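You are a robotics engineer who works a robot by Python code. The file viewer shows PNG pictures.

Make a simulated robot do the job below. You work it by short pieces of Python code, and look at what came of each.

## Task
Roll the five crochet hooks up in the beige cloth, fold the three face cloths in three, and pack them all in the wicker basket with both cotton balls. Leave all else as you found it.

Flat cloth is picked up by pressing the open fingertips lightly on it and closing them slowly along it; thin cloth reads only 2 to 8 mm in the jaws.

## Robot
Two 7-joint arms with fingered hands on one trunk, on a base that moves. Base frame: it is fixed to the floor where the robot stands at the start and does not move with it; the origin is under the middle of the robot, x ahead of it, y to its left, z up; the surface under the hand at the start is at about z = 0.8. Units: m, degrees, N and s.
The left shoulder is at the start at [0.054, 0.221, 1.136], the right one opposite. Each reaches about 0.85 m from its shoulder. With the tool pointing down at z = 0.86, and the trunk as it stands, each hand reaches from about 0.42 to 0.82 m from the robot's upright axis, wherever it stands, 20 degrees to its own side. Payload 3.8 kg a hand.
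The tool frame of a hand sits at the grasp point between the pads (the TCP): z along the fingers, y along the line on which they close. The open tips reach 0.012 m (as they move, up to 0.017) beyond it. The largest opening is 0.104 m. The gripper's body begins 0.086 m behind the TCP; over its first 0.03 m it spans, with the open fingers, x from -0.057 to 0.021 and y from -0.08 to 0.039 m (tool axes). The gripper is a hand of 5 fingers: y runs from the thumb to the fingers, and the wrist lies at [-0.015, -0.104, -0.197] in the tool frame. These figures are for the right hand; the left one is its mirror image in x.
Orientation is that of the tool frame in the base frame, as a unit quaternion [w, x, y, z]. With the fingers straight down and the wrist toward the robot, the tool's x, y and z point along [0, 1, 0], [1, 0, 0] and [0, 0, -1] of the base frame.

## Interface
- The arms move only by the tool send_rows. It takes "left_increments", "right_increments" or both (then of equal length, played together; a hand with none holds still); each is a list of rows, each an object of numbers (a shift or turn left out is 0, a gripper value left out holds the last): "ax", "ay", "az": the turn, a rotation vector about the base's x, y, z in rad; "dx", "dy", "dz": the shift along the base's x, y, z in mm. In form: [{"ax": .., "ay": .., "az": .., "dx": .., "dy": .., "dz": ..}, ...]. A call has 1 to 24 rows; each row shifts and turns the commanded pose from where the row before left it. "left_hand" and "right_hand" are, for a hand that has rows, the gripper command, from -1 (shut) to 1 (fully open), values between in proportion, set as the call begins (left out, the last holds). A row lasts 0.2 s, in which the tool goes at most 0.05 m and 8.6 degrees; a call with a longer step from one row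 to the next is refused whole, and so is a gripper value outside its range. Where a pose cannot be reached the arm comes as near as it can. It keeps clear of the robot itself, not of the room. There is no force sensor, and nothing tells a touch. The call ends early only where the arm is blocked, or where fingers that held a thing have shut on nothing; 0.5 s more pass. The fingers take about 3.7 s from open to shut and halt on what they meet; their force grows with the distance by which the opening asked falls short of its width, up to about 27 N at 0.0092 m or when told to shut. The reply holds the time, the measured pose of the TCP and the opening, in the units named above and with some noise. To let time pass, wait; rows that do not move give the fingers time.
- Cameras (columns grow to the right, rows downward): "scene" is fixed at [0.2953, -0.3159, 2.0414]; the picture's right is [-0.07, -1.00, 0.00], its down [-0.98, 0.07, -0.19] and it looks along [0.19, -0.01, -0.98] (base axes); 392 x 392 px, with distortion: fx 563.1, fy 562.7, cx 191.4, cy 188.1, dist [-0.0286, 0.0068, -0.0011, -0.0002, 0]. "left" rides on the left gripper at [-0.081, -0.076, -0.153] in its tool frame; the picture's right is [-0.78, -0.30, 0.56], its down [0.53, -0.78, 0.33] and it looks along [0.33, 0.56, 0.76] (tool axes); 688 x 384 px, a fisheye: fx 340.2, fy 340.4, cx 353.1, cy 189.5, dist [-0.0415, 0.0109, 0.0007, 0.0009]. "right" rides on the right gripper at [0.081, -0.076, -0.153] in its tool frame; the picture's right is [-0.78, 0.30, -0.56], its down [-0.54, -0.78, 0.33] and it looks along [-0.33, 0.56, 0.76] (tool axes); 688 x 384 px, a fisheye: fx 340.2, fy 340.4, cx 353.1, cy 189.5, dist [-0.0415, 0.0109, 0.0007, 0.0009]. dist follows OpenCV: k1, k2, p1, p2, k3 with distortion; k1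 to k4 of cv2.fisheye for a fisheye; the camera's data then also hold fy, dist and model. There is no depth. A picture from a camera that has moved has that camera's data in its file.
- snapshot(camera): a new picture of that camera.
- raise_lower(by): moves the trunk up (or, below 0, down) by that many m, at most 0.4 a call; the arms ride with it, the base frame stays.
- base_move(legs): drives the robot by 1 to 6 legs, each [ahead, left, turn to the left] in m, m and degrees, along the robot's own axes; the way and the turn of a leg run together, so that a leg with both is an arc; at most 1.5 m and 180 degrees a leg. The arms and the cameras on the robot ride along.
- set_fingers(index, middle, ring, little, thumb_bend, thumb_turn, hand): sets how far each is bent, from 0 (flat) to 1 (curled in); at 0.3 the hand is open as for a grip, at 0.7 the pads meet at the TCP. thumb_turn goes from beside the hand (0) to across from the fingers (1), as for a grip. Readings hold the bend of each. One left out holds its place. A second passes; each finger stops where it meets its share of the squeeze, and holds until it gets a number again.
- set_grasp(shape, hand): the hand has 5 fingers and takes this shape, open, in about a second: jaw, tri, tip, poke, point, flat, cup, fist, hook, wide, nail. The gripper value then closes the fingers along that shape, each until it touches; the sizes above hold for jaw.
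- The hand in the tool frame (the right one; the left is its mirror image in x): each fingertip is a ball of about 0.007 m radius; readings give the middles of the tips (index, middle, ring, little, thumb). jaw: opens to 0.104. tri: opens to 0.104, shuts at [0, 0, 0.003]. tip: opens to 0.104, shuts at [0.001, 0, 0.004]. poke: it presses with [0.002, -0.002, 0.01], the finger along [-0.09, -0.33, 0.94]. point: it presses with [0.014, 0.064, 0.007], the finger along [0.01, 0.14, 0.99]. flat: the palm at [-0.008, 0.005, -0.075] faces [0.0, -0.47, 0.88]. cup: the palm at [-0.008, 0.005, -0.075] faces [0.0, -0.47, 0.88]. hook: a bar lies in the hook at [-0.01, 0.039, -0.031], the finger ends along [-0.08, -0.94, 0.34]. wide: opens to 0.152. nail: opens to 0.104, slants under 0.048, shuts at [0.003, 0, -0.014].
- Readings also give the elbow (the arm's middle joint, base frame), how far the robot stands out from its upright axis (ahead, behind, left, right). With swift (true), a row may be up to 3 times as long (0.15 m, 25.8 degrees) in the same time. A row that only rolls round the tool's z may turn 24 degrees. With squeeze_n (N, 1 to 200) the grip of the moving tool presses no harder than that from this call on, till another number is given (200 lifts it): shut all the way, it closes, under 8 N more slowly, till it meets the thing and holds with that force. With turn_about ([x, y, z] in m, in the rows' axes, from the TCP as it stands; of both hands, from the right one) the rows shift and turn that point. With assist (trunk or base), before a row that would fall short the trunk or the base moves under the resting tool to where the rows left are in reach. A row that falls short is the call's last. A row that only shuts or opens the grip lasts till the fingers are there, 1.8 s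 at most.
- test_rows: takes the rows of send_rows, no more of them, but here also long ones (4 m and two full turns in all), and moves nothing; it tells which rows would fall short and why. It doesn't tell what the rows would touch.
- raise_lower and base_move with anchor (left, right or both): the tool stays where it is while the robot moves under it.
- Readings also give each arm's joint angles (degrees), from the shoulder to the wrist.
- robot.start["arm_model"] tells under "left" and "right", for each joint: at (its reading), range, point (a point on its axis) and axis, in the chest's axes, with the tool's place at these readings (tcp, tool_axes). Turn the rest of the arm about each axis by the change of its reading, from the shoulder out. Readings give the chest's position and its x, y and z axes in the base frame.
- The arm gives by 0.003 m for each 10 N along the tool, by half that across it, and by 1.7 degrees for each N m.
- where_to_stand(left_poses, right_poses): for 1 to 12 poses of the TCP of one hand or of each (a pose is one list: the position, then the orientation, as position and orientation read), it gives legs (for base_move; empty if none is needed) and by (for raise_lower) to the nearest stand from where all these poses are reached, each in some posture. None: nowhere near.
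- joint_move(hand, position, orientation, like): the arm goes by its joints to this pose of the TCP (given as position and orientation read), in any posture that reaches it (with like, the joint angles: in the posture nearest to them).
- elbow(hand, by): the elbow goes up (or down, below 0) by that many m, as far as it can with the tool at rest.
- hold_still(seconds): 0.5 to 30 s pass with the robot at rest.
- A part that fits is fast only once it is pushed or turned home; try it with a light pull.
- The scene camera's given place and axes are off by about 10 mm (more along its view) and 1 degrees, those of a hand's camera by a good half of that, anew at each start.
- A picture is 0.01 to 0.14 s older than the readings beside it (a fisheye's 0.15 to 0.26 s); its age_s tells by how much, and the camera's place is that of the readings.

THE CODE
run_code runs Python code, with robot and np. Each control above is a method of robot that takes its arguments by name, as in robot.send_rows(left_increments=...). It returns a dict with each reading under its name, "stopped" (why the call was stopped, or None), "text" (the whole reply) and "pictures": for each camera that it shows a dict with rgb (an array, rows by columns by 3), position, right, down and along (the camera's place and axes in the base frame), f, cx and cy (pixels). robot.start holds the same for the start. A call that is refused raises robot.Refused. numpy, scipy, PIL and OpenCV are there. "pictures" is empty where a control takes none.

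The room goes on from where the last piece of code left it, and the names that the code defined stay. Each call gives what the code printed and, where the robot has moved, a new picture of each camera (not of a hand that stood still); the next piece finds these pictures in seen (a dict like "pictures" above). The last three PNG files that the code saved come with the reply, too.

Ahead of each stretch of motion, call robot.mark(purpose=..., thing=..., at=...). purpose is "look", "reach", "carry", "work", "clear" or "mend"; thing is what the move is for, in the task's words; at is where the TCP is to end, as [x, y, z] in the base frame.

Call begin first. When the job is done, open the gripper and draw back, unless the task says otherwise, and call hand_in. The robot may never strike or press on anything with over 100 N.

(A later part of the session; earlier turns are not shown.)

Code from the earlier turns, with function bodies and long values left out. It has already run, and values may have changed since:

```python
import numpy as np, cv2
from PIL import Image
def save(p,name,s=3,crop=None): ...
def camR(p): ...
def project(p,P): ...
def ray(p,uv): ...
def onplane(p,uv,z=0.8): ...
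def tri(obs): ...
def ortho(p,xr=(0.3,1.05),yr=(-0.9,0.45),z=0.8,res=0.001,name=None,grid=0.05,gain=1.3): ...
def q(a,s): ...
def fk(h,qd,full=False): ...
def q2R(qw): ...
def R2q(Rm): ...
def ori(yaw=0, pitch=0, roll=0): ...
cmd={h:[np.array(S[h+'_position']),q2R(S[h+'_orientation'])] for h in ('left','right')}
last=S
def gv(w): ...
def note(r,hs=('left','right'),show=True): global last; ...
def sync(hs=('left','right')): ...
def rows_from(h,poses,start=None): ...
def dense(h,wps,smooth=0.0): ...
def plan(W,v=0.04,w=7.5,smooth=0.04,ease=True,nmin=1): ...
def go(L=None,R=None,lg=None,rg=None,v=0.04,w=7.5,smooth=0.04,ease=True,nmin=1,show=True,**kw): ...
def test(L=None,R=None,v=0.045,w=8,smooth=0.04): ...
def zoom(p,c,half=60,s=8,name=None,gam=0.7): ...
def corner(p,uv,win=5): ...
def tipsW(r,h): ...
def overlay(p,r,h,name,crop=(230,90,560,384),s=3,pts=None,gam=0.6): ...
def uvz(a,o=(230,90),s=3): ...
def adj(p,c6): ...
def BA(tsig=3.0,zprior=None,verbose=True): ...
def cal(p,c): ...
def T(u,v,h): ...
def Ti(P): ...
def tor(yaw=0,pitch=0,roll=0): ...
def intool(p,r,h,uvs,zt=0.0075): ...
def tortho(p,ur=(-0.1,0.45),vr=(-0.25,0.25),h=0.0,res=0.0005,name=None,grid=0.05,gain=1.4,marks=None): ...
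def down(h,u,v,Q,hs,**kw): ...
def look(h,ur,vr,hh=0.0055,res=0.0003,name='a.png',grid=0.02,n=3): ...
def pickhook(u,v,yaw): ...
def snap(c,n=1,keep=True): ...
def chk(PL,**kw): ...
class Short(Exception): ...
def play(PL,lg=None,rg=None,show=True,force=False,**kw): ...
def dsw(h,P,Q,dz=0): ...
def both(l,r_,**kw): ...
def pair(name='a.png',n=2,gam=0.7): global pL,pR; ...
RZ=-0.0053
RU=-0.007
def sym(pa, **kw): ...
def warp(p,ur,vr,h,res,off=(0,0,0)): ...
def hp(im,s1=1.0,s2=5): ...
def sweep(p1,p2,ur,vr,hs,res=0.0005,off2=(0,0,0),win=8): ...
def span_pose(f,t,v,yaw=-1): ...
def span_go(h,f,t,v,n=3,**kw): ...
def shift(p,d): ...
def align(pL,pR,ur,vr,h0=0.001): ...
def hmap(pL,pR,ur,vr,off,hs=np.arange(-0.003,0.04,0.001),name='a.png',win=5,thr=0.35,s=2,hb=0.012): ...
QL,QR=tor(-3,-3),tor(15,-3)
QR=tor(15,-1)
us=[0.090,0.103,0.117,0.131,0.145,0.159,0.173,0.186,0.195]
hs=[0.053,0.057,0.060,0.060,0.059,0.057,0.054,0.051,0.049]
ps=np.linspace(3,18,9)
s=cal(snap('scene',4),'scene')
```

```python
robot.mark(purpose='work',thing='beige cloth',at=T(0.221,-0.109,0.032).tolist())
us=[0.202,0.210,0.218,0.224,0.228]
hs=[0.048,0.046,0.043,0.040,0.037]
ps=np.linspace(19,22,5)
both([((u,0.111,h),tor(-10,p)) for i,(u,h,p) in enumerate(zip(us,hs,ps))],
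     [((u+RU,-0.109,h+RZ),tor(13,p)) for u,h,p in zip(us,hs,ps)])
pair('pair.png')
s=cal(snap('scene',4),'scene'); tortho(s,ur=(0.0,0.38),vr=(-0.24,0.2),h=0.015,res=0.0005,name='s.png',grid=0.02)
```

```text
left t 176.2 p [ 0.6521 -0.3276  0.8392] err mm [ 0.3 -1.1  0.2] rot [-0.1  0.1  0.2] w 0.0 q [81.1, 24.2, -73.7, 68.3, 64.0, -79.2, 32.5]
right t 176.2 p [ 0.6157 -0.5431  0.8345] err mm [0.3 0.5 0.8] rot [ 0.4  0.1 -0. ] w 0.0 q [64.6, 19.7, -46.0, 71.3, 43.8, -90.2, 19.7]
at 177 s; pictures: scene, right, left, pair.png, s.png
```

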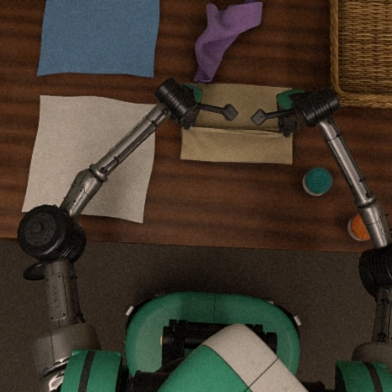

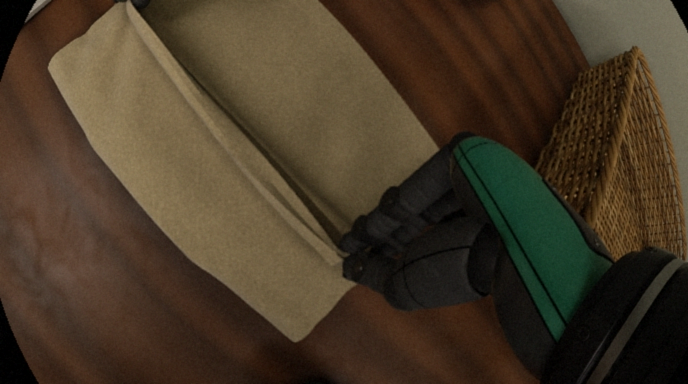

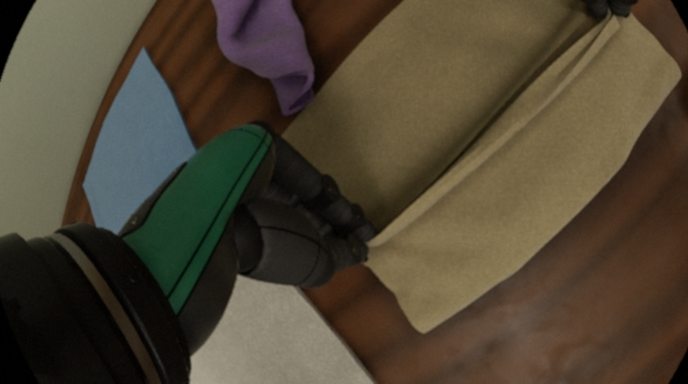

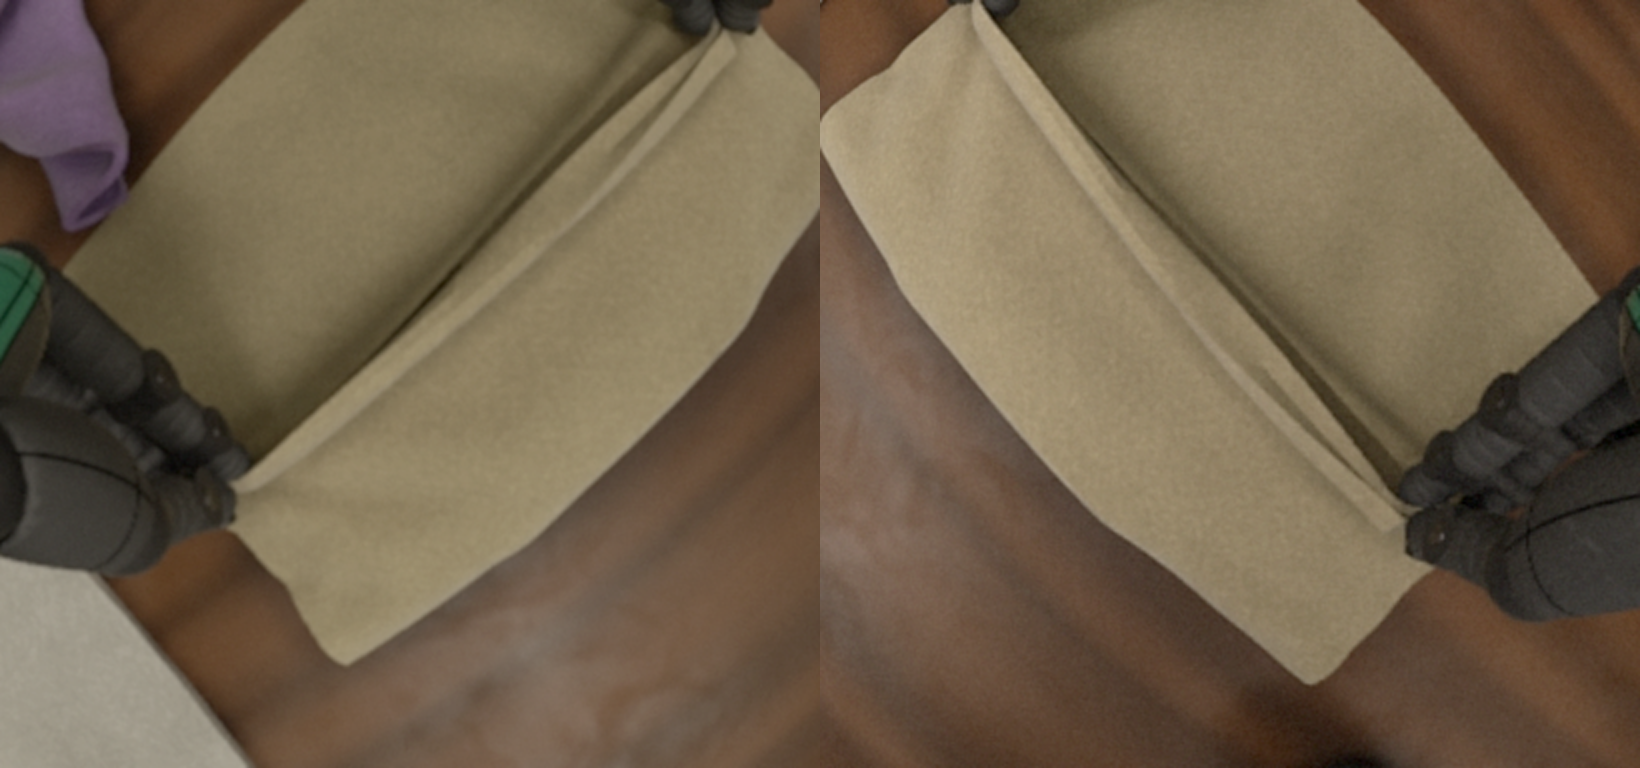

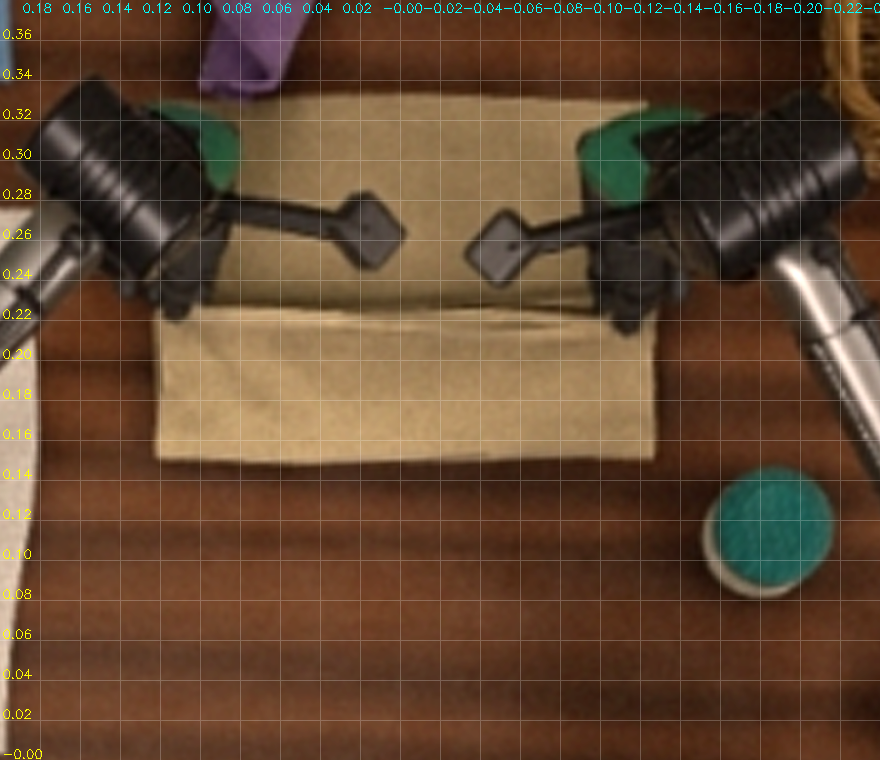

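```python
pL=cal(snap('left',8),'left'); pR=cal(snap('right',8),'right')
off,sc=align(pL,pR,(0.26,0.32),(-0.04,0.04)); print(off,sc)
H,Cm=hmap(pL,pR,(0.13,0.27),(-0.13,0.13),off,hs=np.arange(-0.003,0.05,0.001),name='h.png',win=6,thr=0.3,hb=0.02)
us=np.arange(0.27,0.13,-0.0005); vs=np.arange(0.13,-0.13,-0.0005)
for v0 in (0.06,0.03,0,-0.03,-0.06):
    j=np.abs(vs-v0)<0.012
    print(v0,[ (round(u,3), int(np.median(H[i,j])*1000), round(float(np.median(Cm[i,j])),2)) for i,u in enumerate(us) if i%14==0 and u<0.25])
```

```text
(np.float64(-0.0025000000000000022), np.float64(-0.005500000000000001), -0.0053) 0.8104117512702942
0.06 [(np.float64(0.249), 2, 0.58), (np.float64(0.242), 2, 0.6), (np.float64(0.235), 7, 0.74), (np.float64(0.228), 37, 0.84), (np.float64(0.221), 49, 0.87), (np.float64(0.214), 49, 0.88), (np.float64(0.207), 49, 0.49), (np.float64(0.2), 27, 0.65), (np.float64(0.193), 28, 0.66), (np.float64(0.186), 26, 0.64), (np.float64(0.179), 26, 0.54), (np.float64(0.172), 26, 0.54), (np.float64(0.165), 49, 0.8), (np.float64(0.158), 49, 0.89), (np.float64(0.151), 28, 0.79), (np.float64(0.144), 5, 0.85), (np.float64(0.137), 4, 0.74)]
0.03 [(np.float64(0.249), 2, 0.83), (np.float64(0.242), 3, 0.81), (np.float64(0.235), 10, 0.71), (np.float64(0.228), 29, 0.82), (np.float64(0.221), 37, 0.87), (np.float64(0.214), 49, 0.95), (np.float64(0.207), 49, 0.77), (np.float64(0.2), 27, 0.71), (np.float64(0.193), 29, 0.62), (np.float64(0.186), 31, 0.73), (np.float64(0.179), 31, 0.63), (np.float64(0.172), 30, 0.65), (np.float64(0.165), 49, 0.72), (np.float64(0.158), 40, 0.97), (np.float64(0.151), 31, 0.84), (np.float64(0.144), 3, 0.67), (np.float64(0.137), 8, 0.74)]
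0 [(np.float64(0.249), 2, 0.81), (np.float64(0.242), 3, 0.81), (np.float64(0.235), 14, 0.72), (np.float64(0.228), 26, 0.78), (np.float64(0.221), 36, 0.93), (np.float64(0.214), 38, 0.91), (np.float64(0.207), 48, 0.92), (np.float64(0.2), 28, 0.86), (np.float64(0.193), 30, 0.78), (np.float64(0.186), 31, 0.78), (np.float64(0.179), 31, 0.77), (np.float64(0.172), 31, 0.76), (np.float64(0.165), 30, 0.78), (np.float64(0.158), 47, 0.98), (np.float64(0.151), 33, 0.86), (np.float64(0.144), 6, 0.64), (np.float64(0.137), 11, 0.69)]
-0.03 [(np.float64(0.249), 3, 0.89), (np.float64(0.242), 4, 0.82), (np.float64(0.235), 12, 0.82), (np.float64(0.228), 25, 0.86), (np.float64(0.221), 34, 0.98), (np.float64(0.214), 38, 0.98), (np.float64(0.207), 40, 0.95), (np.float64(0.2), 30, 0.93), (np.float64(0.193), 31, 0.86), (np.float64(0.186), 32, 0.88), (np.float64(0.179), 32, 0.86), (np.float64(0.172), 32, 0.85), (np.float64(0.165), 31, 0.86), (np.float64(0.158), 43, 0.96), (np.float64(0.151), 38, 0.96), (np.float64(0.144), 18, 0.78), (np.float64(0.137), 40, 0.73)]
-0.06 [(np.float64(0.249), 4, 0.75), (np.float64(0.242), 3, 0.88), (np.float64(0.235), 11, 0.93), (np.float64(0.228), 20, 0.98), (np.float64(0.221), 25, 0.98), (np.float64(0.214), 36, 0.98), (np.float64(0.207), 32, 0.96), (np.float64(0.2), 32, 0.9), (np.float64(0.193), 32, 0.91), (np.float64(0.186), 33, 0.86), (np.float64(0.179), 33, 0.86), (np.float64(0.172), 32, 0.81), (np.float64(0.165), 30, 0.92), (np.float64(0.158), 28, 0.99), (np.float64(0.151), 27, 0.95), (np.float64(0.144), 10, 0.72), (np.float64(0.137), 5, 0.63)]
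at 177 s; pictures: h.png
```

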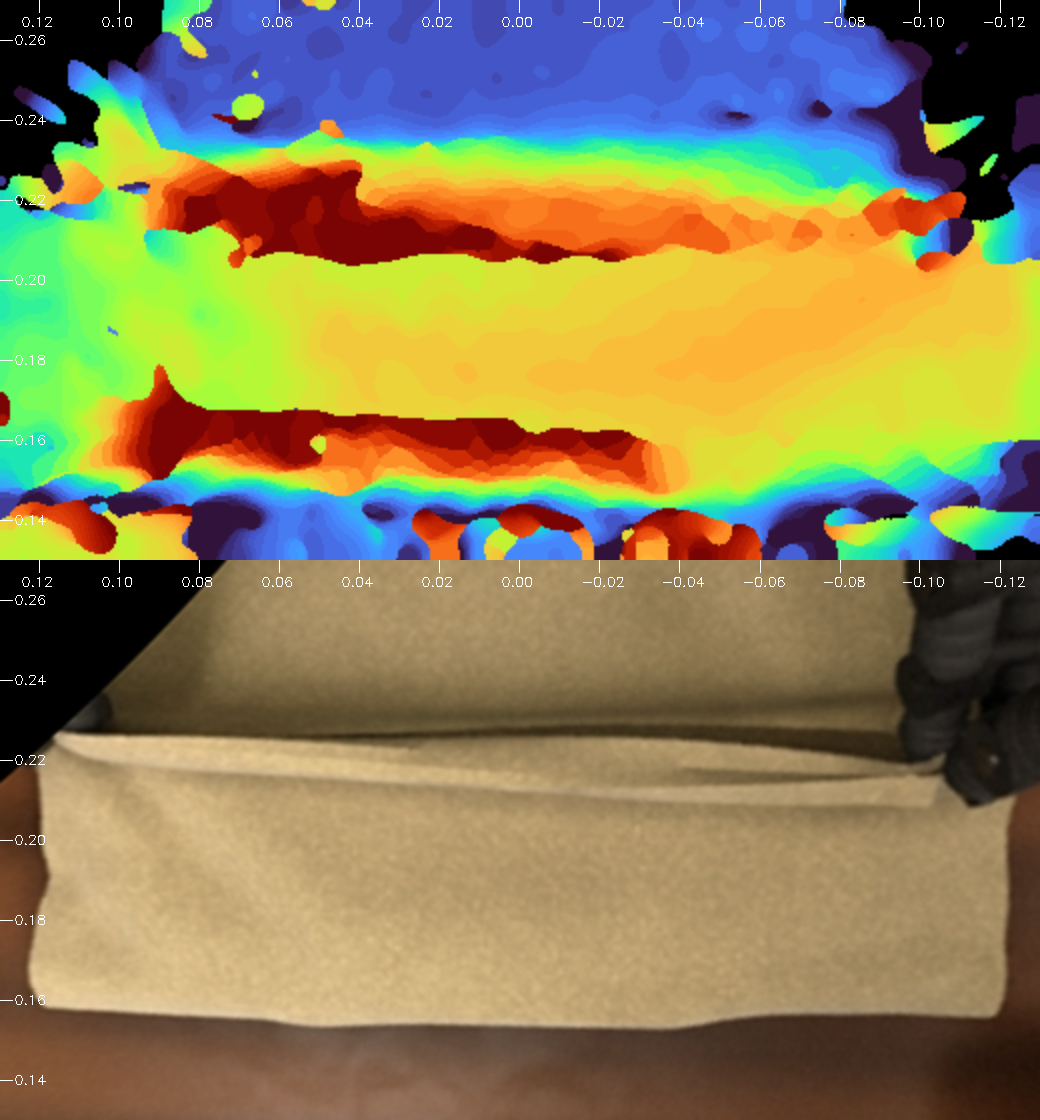

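```python
robot.mark(purpose='work',thing='beige cloth',at=T(0.213,-0.107,0.017).tolist())
us=[0.228,0.227,0.225,0.222,0.219]
hs=[0.033,0.029,0.026,0.024,0.023]
both([((u,0.1105,h),tor(-10,22)) for i,(u,h) in enumerate(zip(us,hs))],
     [((u+RU+0.002,-0.108,h+RZ),tor(13,22)) for u,h in zip(us,hs)])
pair('pair.png')
s=cal(snap('scene',4),'scene'); tortho(s,ur=(0.06,0.38),vr=(-0.24,0.2),h=0.015,res=0.0005,name='s.png',grid=0.02)
```

```text
left t 178.2 p [ 0.6434 -0.3264  0.8252] err mm [ 0.6 -0.6  0.2] rot [-0.  -0.1  0.2] w 0.0 q [79.3, 25.4, -74.1, 70.9, 62.7, -78.3, 34.0]
right t 178.2 p [ 0.6094 -0.5413  0.8203] err mm [0.8 0.4 0.6] rot [ 0.2 -0.1 -0.1] w 0.0 q [62.6, 20.3, -46.3, 72.9, 43.0, -89.0, 20.5]
at 179 s; pictures: scene, right, left, pair.png, s.png
```

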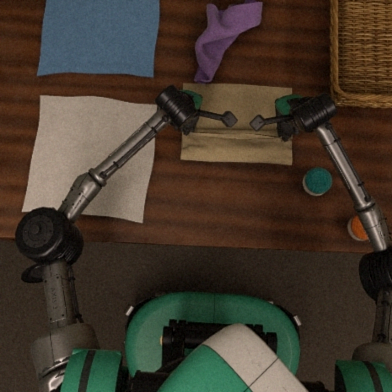

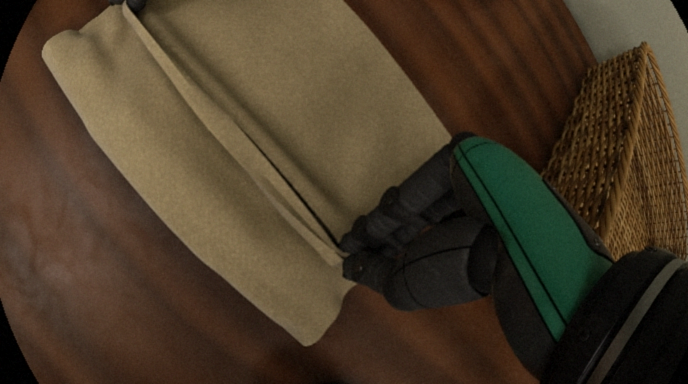

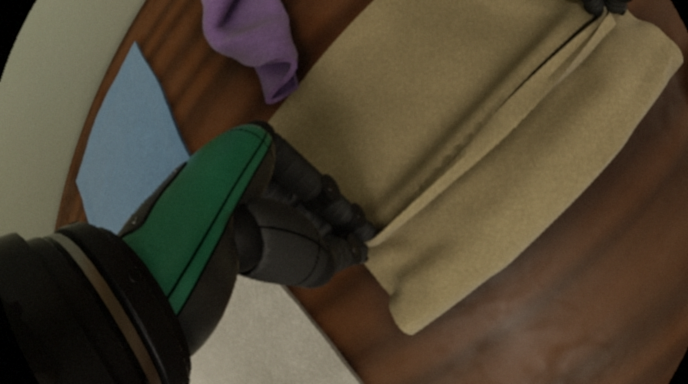

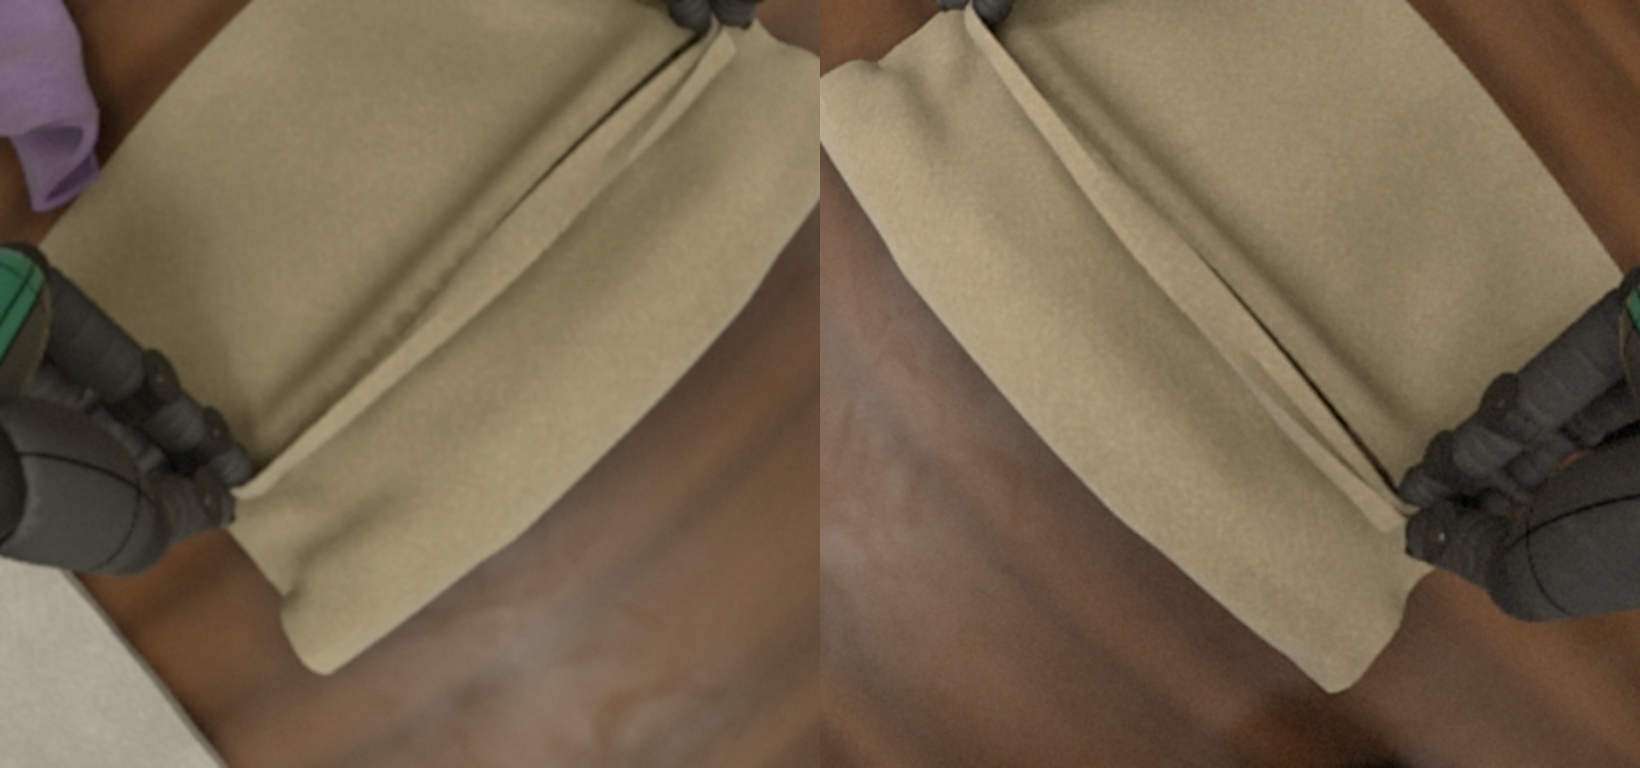

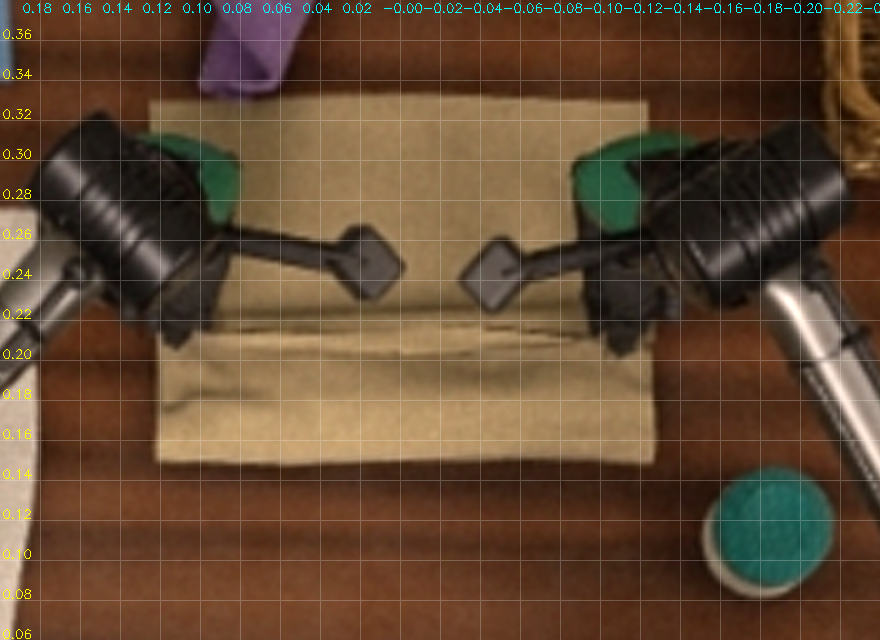

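```python
robot.mark(purpose='clear',thing='beige cloth',at=T(0.24,-0.108,0.04).tolist())
QL=tor(-10,-3); QR=tor(13,-1)
pa=[(0.220,0.024,22),(0.222,0.025,22),(0.225,0.027,22),(0.228,0.030,21),(0.233,0.036,19)]
both([((u,0.1105,h),tor(-10,p)) for u,h,p in pa],[((u+RU+0.002,-0.108,h+RZ),tor(13,p)) for u,h,p in pa],lg=gv(0.036),rg=gv(0.036),show=False)
robot.mark(purpose='reach',thing='beige cloth',at=T(0.30,-0.104,0.03).tolist())
pa=[(0.245,0.045,15),(0.262,0.050,9),(0.280,0.048,3),(0.294,0.041,-1),(0.300,0.034,-2)]
both([((u,0.109,h),tor(-10,p-1)) for u,h,p in pa],[((u+RU+0.002,-0.106,h+RZ),tor(13,p+1)) for u,h,p in pa])
pair('pair.png',n=3)
a=tortho(pL,ur=(0.12,0.38),vr=(-0.14,0.16),h=0.003,res=0.0004,grid=0.02,marks=[Ti(t) for t in tipsW(last,'left')])
b=tortho(pR,ur=(0.12,0.38),vr=(-0.16,0.14),h=-0.003,res=0.0004,grid=0.02,marks=[Ti(t) for t in tipsW(last,'right')])
Image.fromarray(np.hstack([a,b])).save('o.png')
```

```text
left t 181.5 p [ 0.7236 -0.3383  0.8356] err mm [ 0.7 -0.1 -0.4] rot [ 0.4  0.3 -0.1] w 0.0348 q [77.6, 28.2, -75.3, 73.2, 46.3, -56.6, 40.6]
right t 181.5 p [ 0.6892 -0.5508  0.8309] err mm [ 0.1 -0.2  0.2] rot [ 0.   0.1 -0. ] w 0.0359 q [60.5, 22.1, -45.6, 73.3, 34.9, -65.9, 20.7]
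at 181 s; pictures: scene, right, left, pair.png, o.png
```

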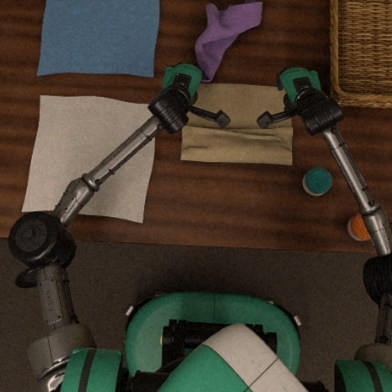

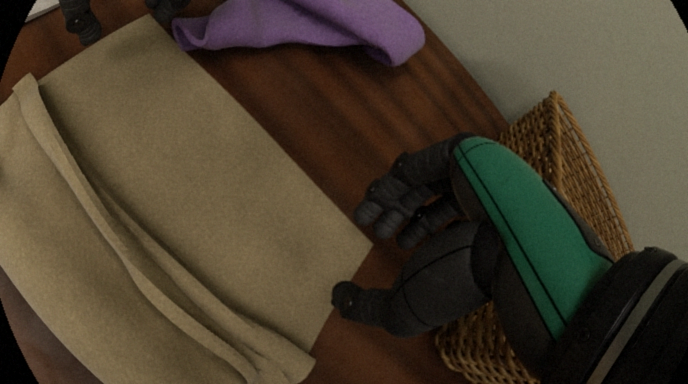

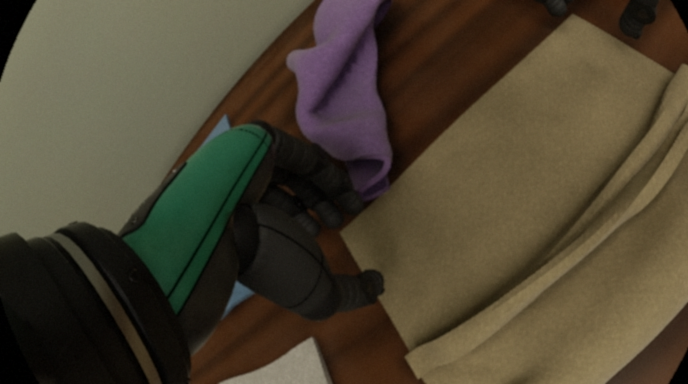

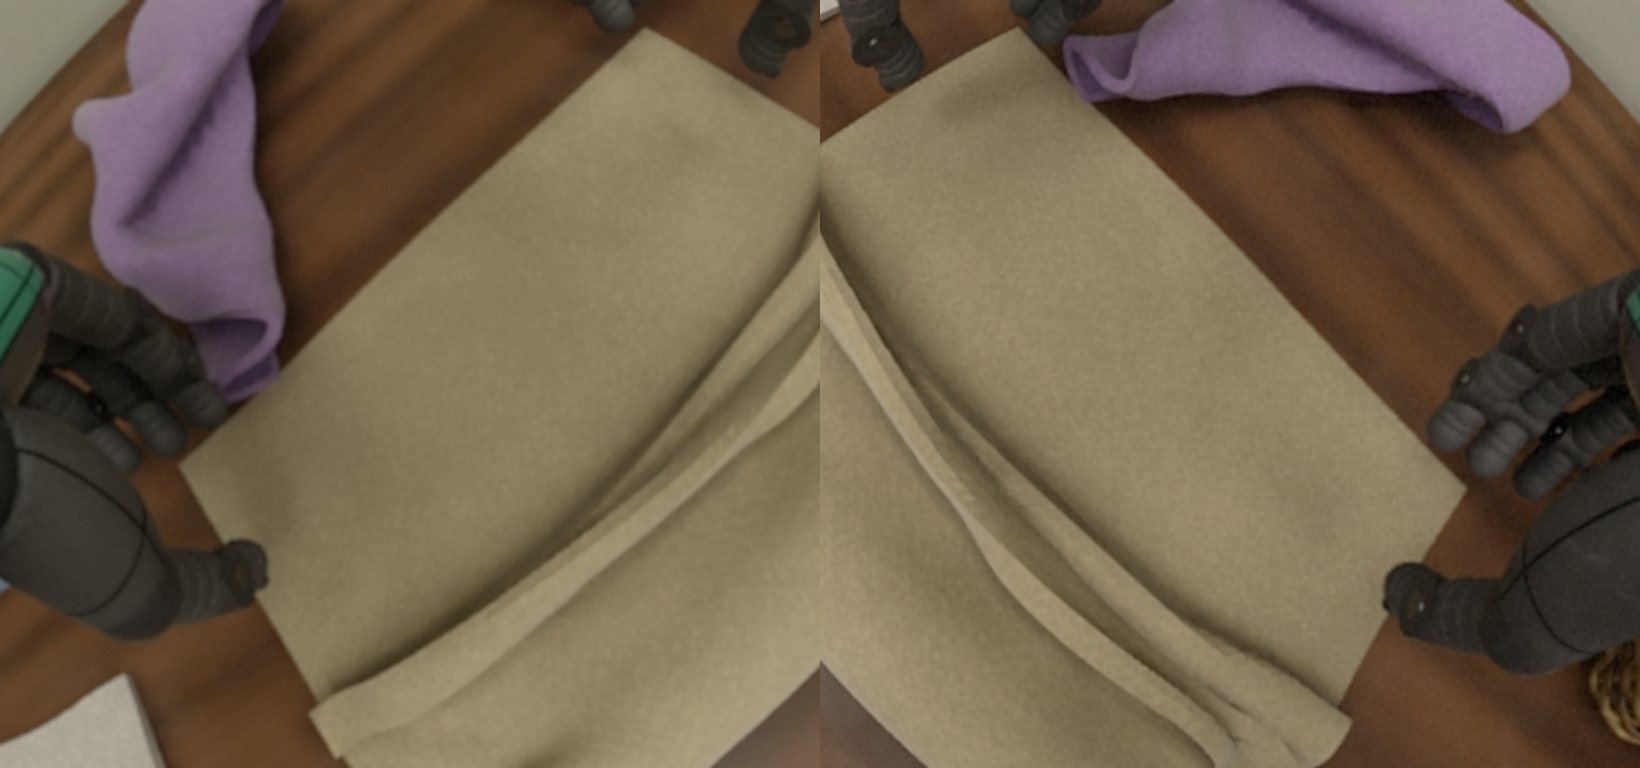

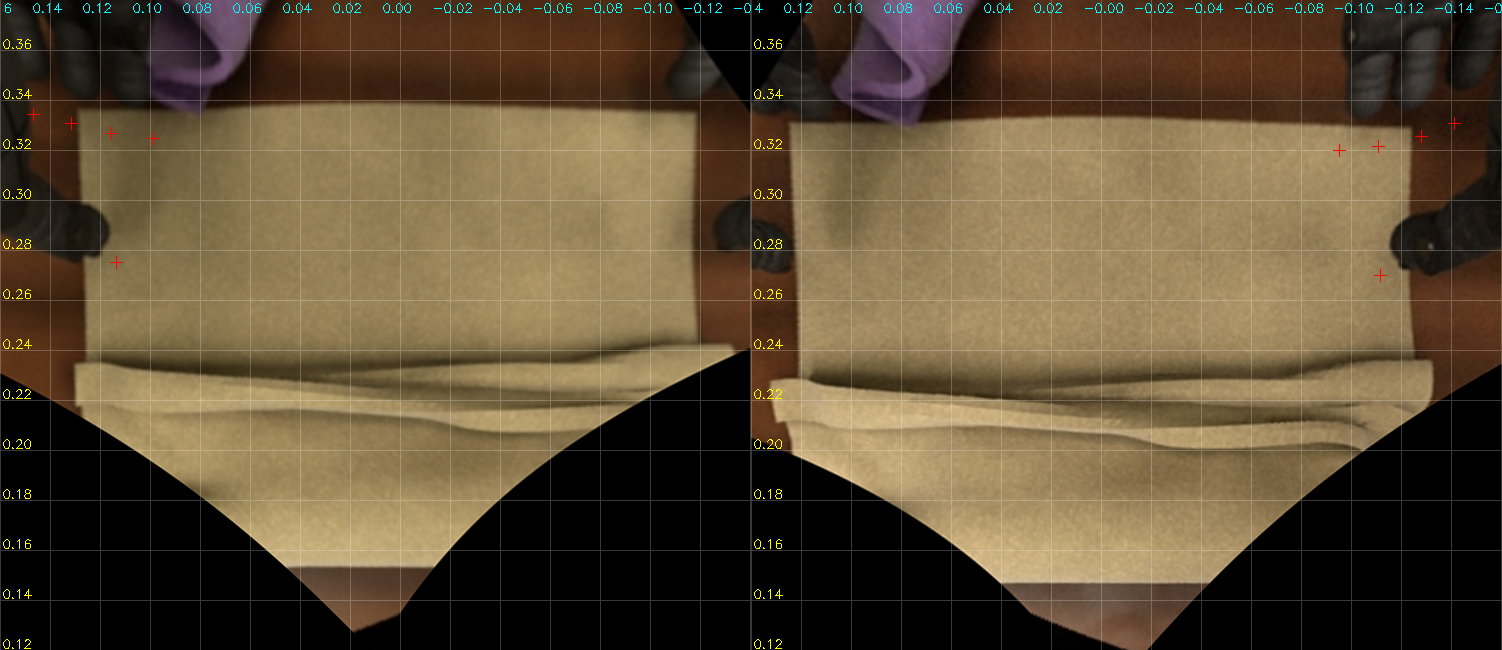

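```python
robot.mark(purpose='reach',thing='beige cloth',at=T(0.296,-0.105,0.003).tolist())
both([((0.301,0.108,h),QL) for h in (0.026,0.018,0.013,0.0105)],[((0.296,-0.105,h),QR) for h in (0.020,0.011,0.006,0.0035)])
for h in ('left','right'): print([Ti(t).round(4).tolist() for t in tipsW(last,h)])
```

```text
left t 182.7 p [ 0.724  -0.3396  0.8154] err mm [ 0.2 -0.3  2.9] rot [ 0.4  0.3 -0.1] w 0.0351 q [75.9, 27.1, -75.6, 71.1, 44.9, -54.4, 40.7]
right t 182.7 p [ 0.6904 -0.55    0.8059] err mm [ 0.1 -0.3  0.4] rot [-0.1  0.2 -0. ] w 0.0359 q [59.1, 21.2, -46.1, 70.6, 33.9, -62.7, 20.2]
[[0.325, 0.0974, 0.0108], [0.327, 0.114, 0.0109], [0.3311, 0.13, 0.0147], [0.3348, 0.1452, 0.027], [0.2756, 0.1131, 0.0089]]
[[0.3209, -0.0944, 0.0002], [0.3225, -0.1099, 0.0004], [0.3265, -0.1274, 0.0025], [0.3317, -0.1404, 0.0169], [0.2709, -0.1108, 0.0006]]
at 183 s; pictures: scene, right, left
```

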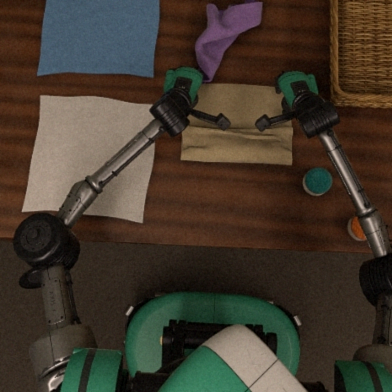

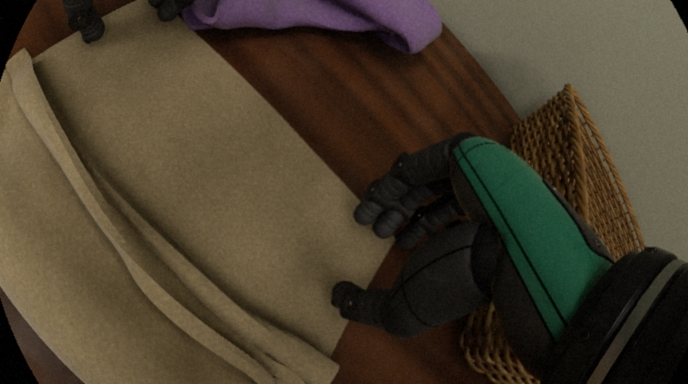

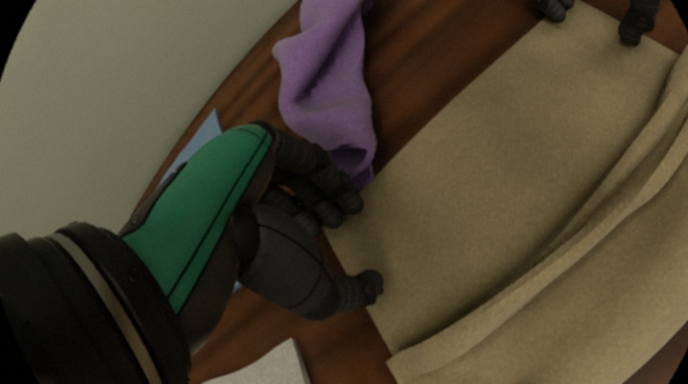

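```python
QL=tor(-10,-1.2)
both([((0.301,0.108,0.0105),QL)]*2,[((0.296,-0.105,h),QR) for h in (0.0012,0.0005)])
for h in ('left','right'): print([Ti(t).round(4).tolist() for t in tipsW(last,h)])
eL=last['left_position'][2]-cmd['left'][0][2]; eR=last['right_position'][2]-cmd['right'][0][2]
print(eL,eR)
if eL>0.0012 and eR>0.0015:
    hL=0.0105+np.clip(eL-0.0022,-0.001,0.001); hR=0.0005+np.clip(eR-0.0026,-0.001,0.001)
    both([((0.301-0.0006*min(i+1,7),0.108,hL),QL) for i in range(9)],[((0.296-0.0006*min(i+1,7),-0.105,hR),QR) for i in range(9)],lg=gv(0.002),rg=gv(0.002))
    for h in ('left','right'): print(last[h+'_fingertips'])
    pair('pair.png')
```

```text
left t 183.6 p [ 0.724  -0.3395  0.815 ] err mm [ 0.2 -0.2  2.5] rot [ 0.5  0.2 -0.3] w 0.0343 q [76.4, 26.1, -75.5, 69.2, 46.8, -55.6, 38.9]
right t 183.6 p [ 0.6901 -0.5496  0.8048] err mm [-0.2  0.1  2.3] rot [-0.1  0.2 -0. ] w 0.0359 q [59.0, 21.1, -46.1, 70.4, 33.8, -62.5, 20.2]
[[0.3249, 0.0975, 0.0096], [0.3269, 0.1141, 0.0098], [0.3312, 0.1301, 0.0136], [0.3353, 0.1451, 0.0259], [0.2751, 0.1129, 0.0099]]
[[0.3206, -0.0941, -0.0009], [0.3222, -0.1095, -0.0007], [0.3262, -0.1271, 0.0014], [0.3313, -0.14, 0.0158], [0.2706, -0.1104, -0.0005]]
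0.0024999999999999467 0.0022999999999999687
left t 187.3 p [ 0.7202 -0.3396  0.8155] err mm [ 0.6 -0.9  2.7] rot [ 0.3 -0.1 -0.1] w 0.0 q [76.1, 26.8, -75.5, 70.9, 46.1, -55.8, 39.9]
right t 187.3 p [ 0.6868 -0.5487  0.8053] err mm [0.7 0.5 3.1] rot [-0.   0.   0.1] w 0.0 q [58.4, 21.6, -46.1, 71.9, 33.5, -62.8, 20.8]
[[-0.0058, 0.0056, 0.005], [0.0069, 0.0023, 0.0053], [0.0268, -0.0006, 0.0012], [0.0415, 0.0019, -0.0118], [-0.002, -0.0079, 0.003]]
[[0.0071, 0.004, 0.0061], [-0.0121, 0.001, 0.0047], [-0.0276, 0.0001, 0.0], [-0.0433, 0.0027, -0.012], [-0.0003, -0.0066, 0.0038]]
at 188 s; pictures: scene, right, left, pair.png
```

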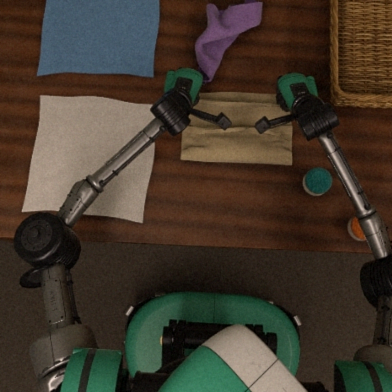

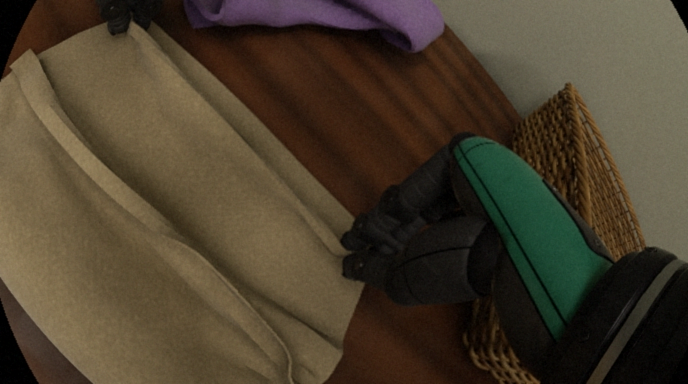

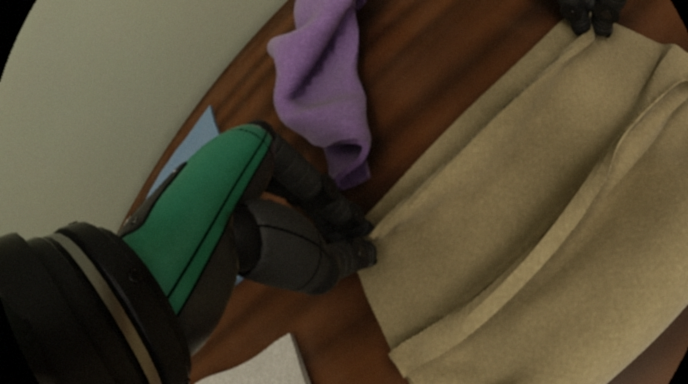

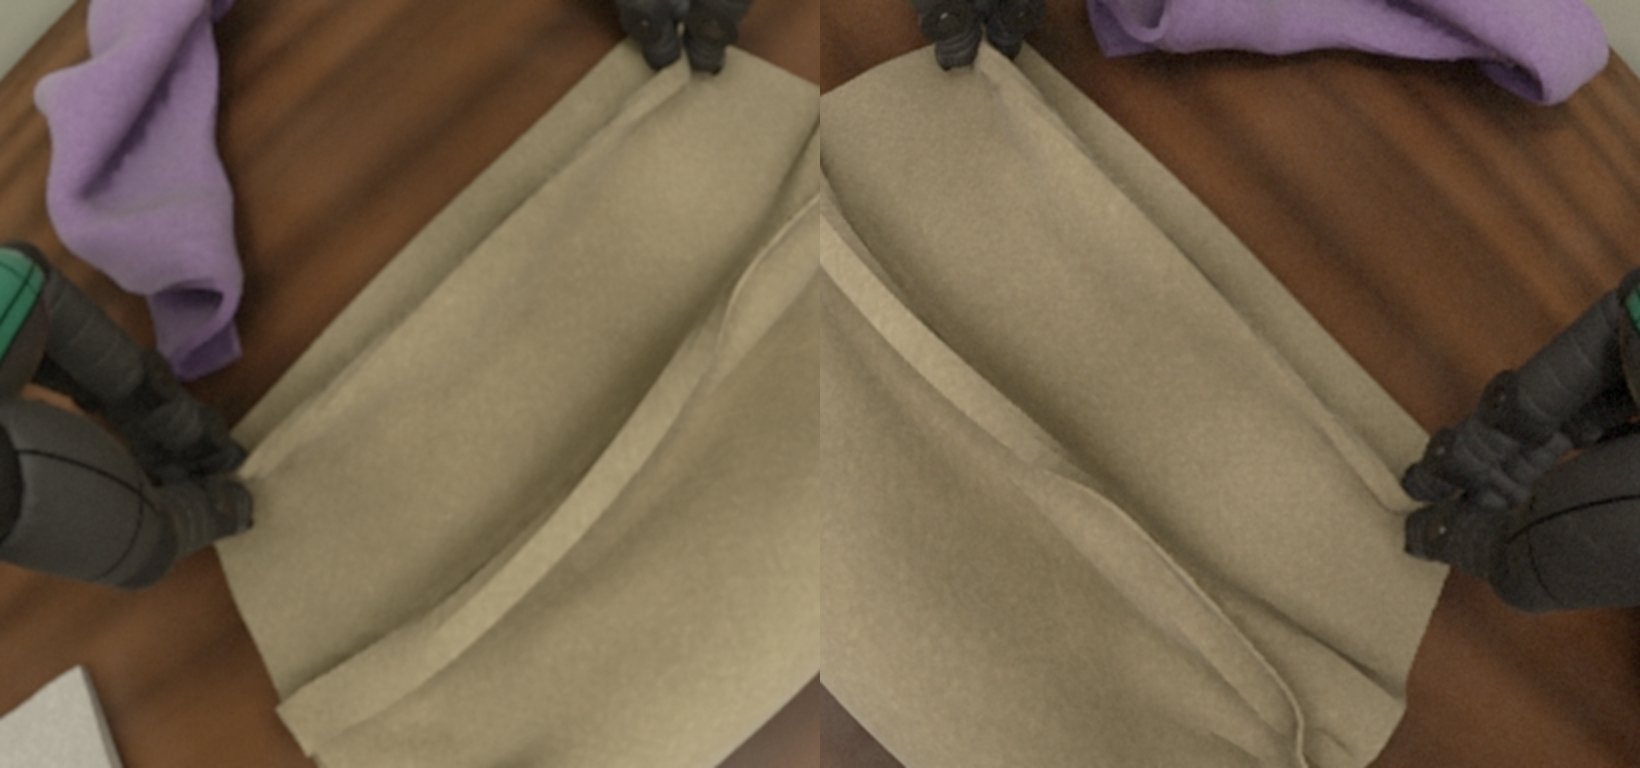

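```python
robot.mark(purpose='work',thing='beige cloth',at=T(0.26,-0.107,0.075).tolist())
RZf=-0.009; RUf=-0.005
def symf(pa,yl=-10,yr=13,wl=0.109,wr=-0.107,ru=RUf,rz=RZf,**kw):
    return both([((u,wl,h),tor(yl,p)) for u,h,p in pa],[((u+ru,wr,h+rz),tor(yr,p)) for u,h,p in pa],**kw)
symf([(0.297,0.016,-1),(0.297,0.025,0),(0.295,0.038,1),(0.288,0.054,2),(0.277,0.069,2),(0.268,0.077,2)])
pair('pair.png')
```

```text
left t 189.2 p [ 0.691  -0.3336  0.8792] err mm [-0.2  0.3  0.2] rot [ 0.3  0.  -0.1] w 0.0 q [80.9, 31.5, -73.8, 81.2, 51.8, -66.8, 40.8]
right t 189.2 p [ 0.6578 -0.5466  0.8713] err mm [0.5 0.7 1.3] rot [ 0.2  0.2 -0.1] w 0.0 q [60.8, 24.9, -43.6, 82.6, 37.0, -76.3, 23.1]
at 189 s; pictures: scene, right, left, pair.png
```

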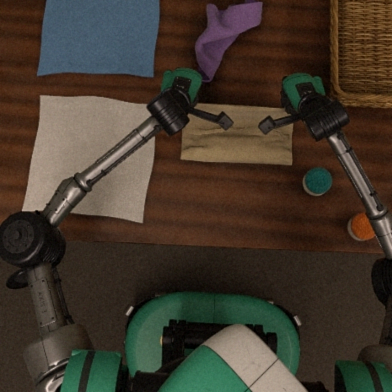

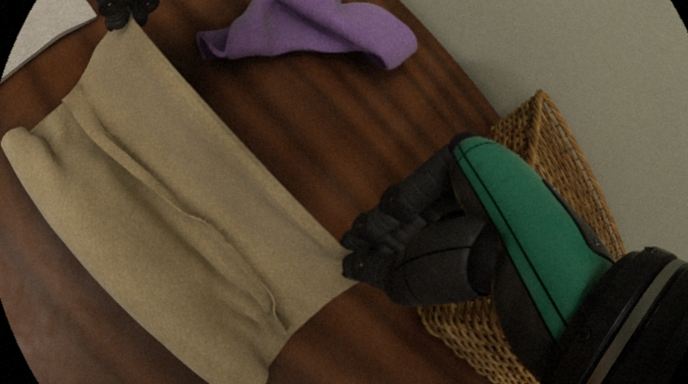

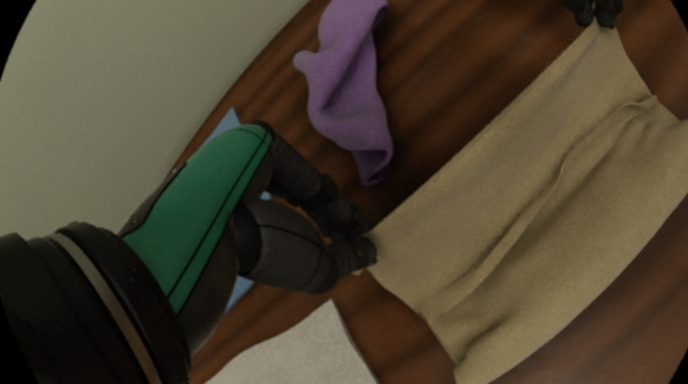

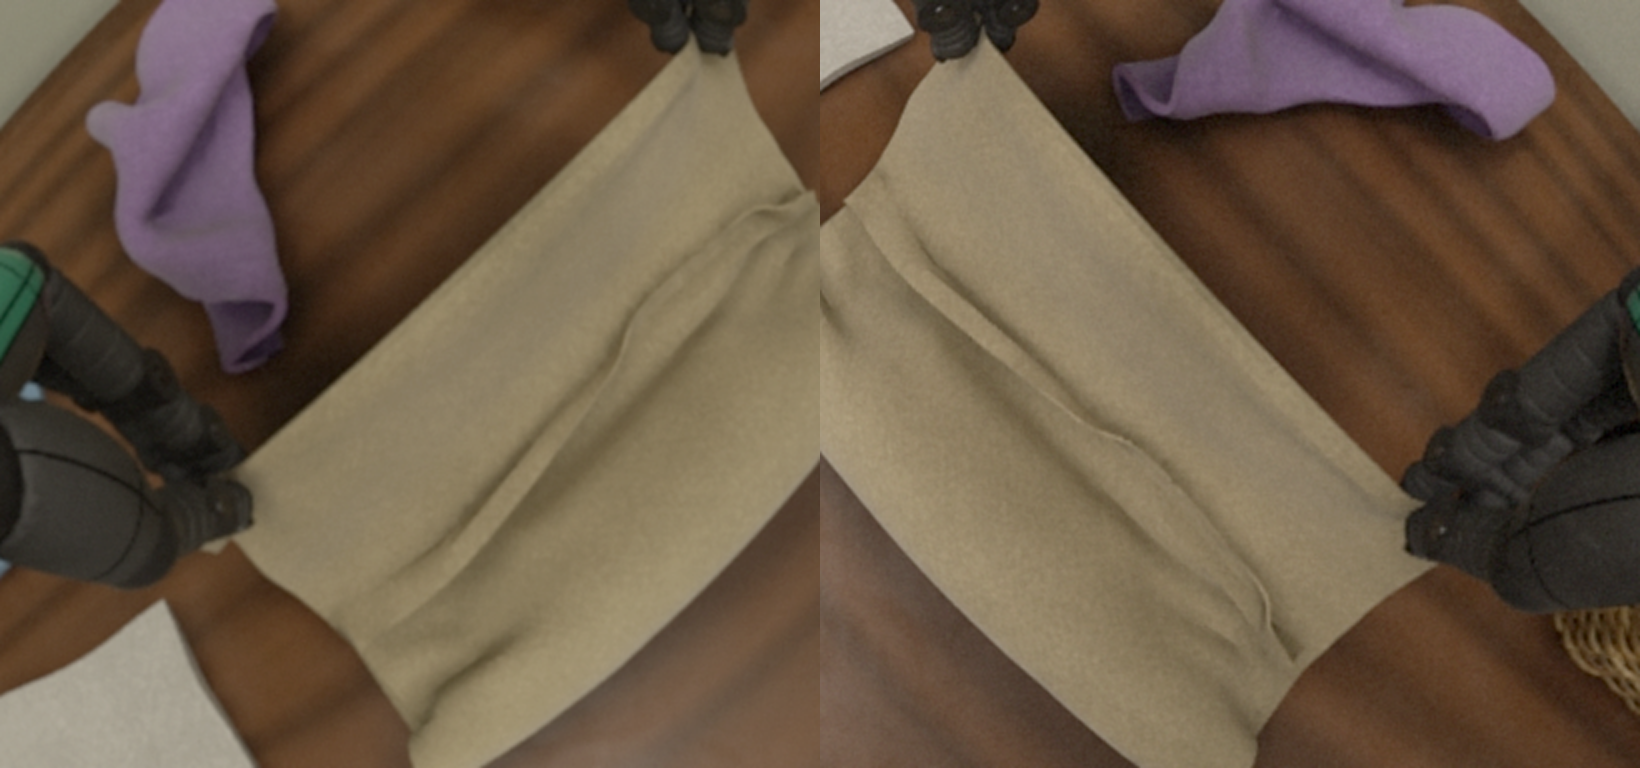

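```python
robot.mark(purpose='work',thing='beige cloth',at=T(0.14,-0.107,0.06).tolist())
pa=[(0.258,0.083,1),(0.243,0.090,0),(0.226,0.095,-2),(0.208,0.097,-4),(0.190,0.095,-6),(0.173,0.090,-9),(0.158,0.082,-12),(0.147,0.072,-14),(0.141,0.064,-15)]
n=len(pa)
both([((u,0.109,h),tor(-10+5*(i+1)/n,p)) for i,(u,h,p) in enumerate(pa)],[((u-0.006,-0.107,h-0.009+0.003*(i+1)/n),tor(13+3*(i+1)/n,p)) for i,(u,h,p) in enumerate(pa)])
pair('pair.png')
s=cal(snap('scene',4),'scene'); tortho(s,ur=(0.02,0.34),vr=(-0.24,0.2),h=0.015,res=0.0005,name='s.png',grid=0.02)
```

```text
left t 191.6 p [ 0.5654 -0.3174  0.8666] err mm [ 0.1 -0.5  0.6] rot [-0.1  0.2  0.2] w 0.0 q [68.8, 50.2, -78.4, 123.6, 18.6, -72.2, 74.7]
right t 191.6 p [ 0.5305 -0.5298  0.8613] err mm [0.1 0.3 1.3] rot [ 0.1  0.  -0.2] w 0.0 q [34.1, 46.9, -40.8, 125.0, 21.2, -64.5, 41.7]
at 192 s; pictures: scene, right, left, pair.png, s.png
```

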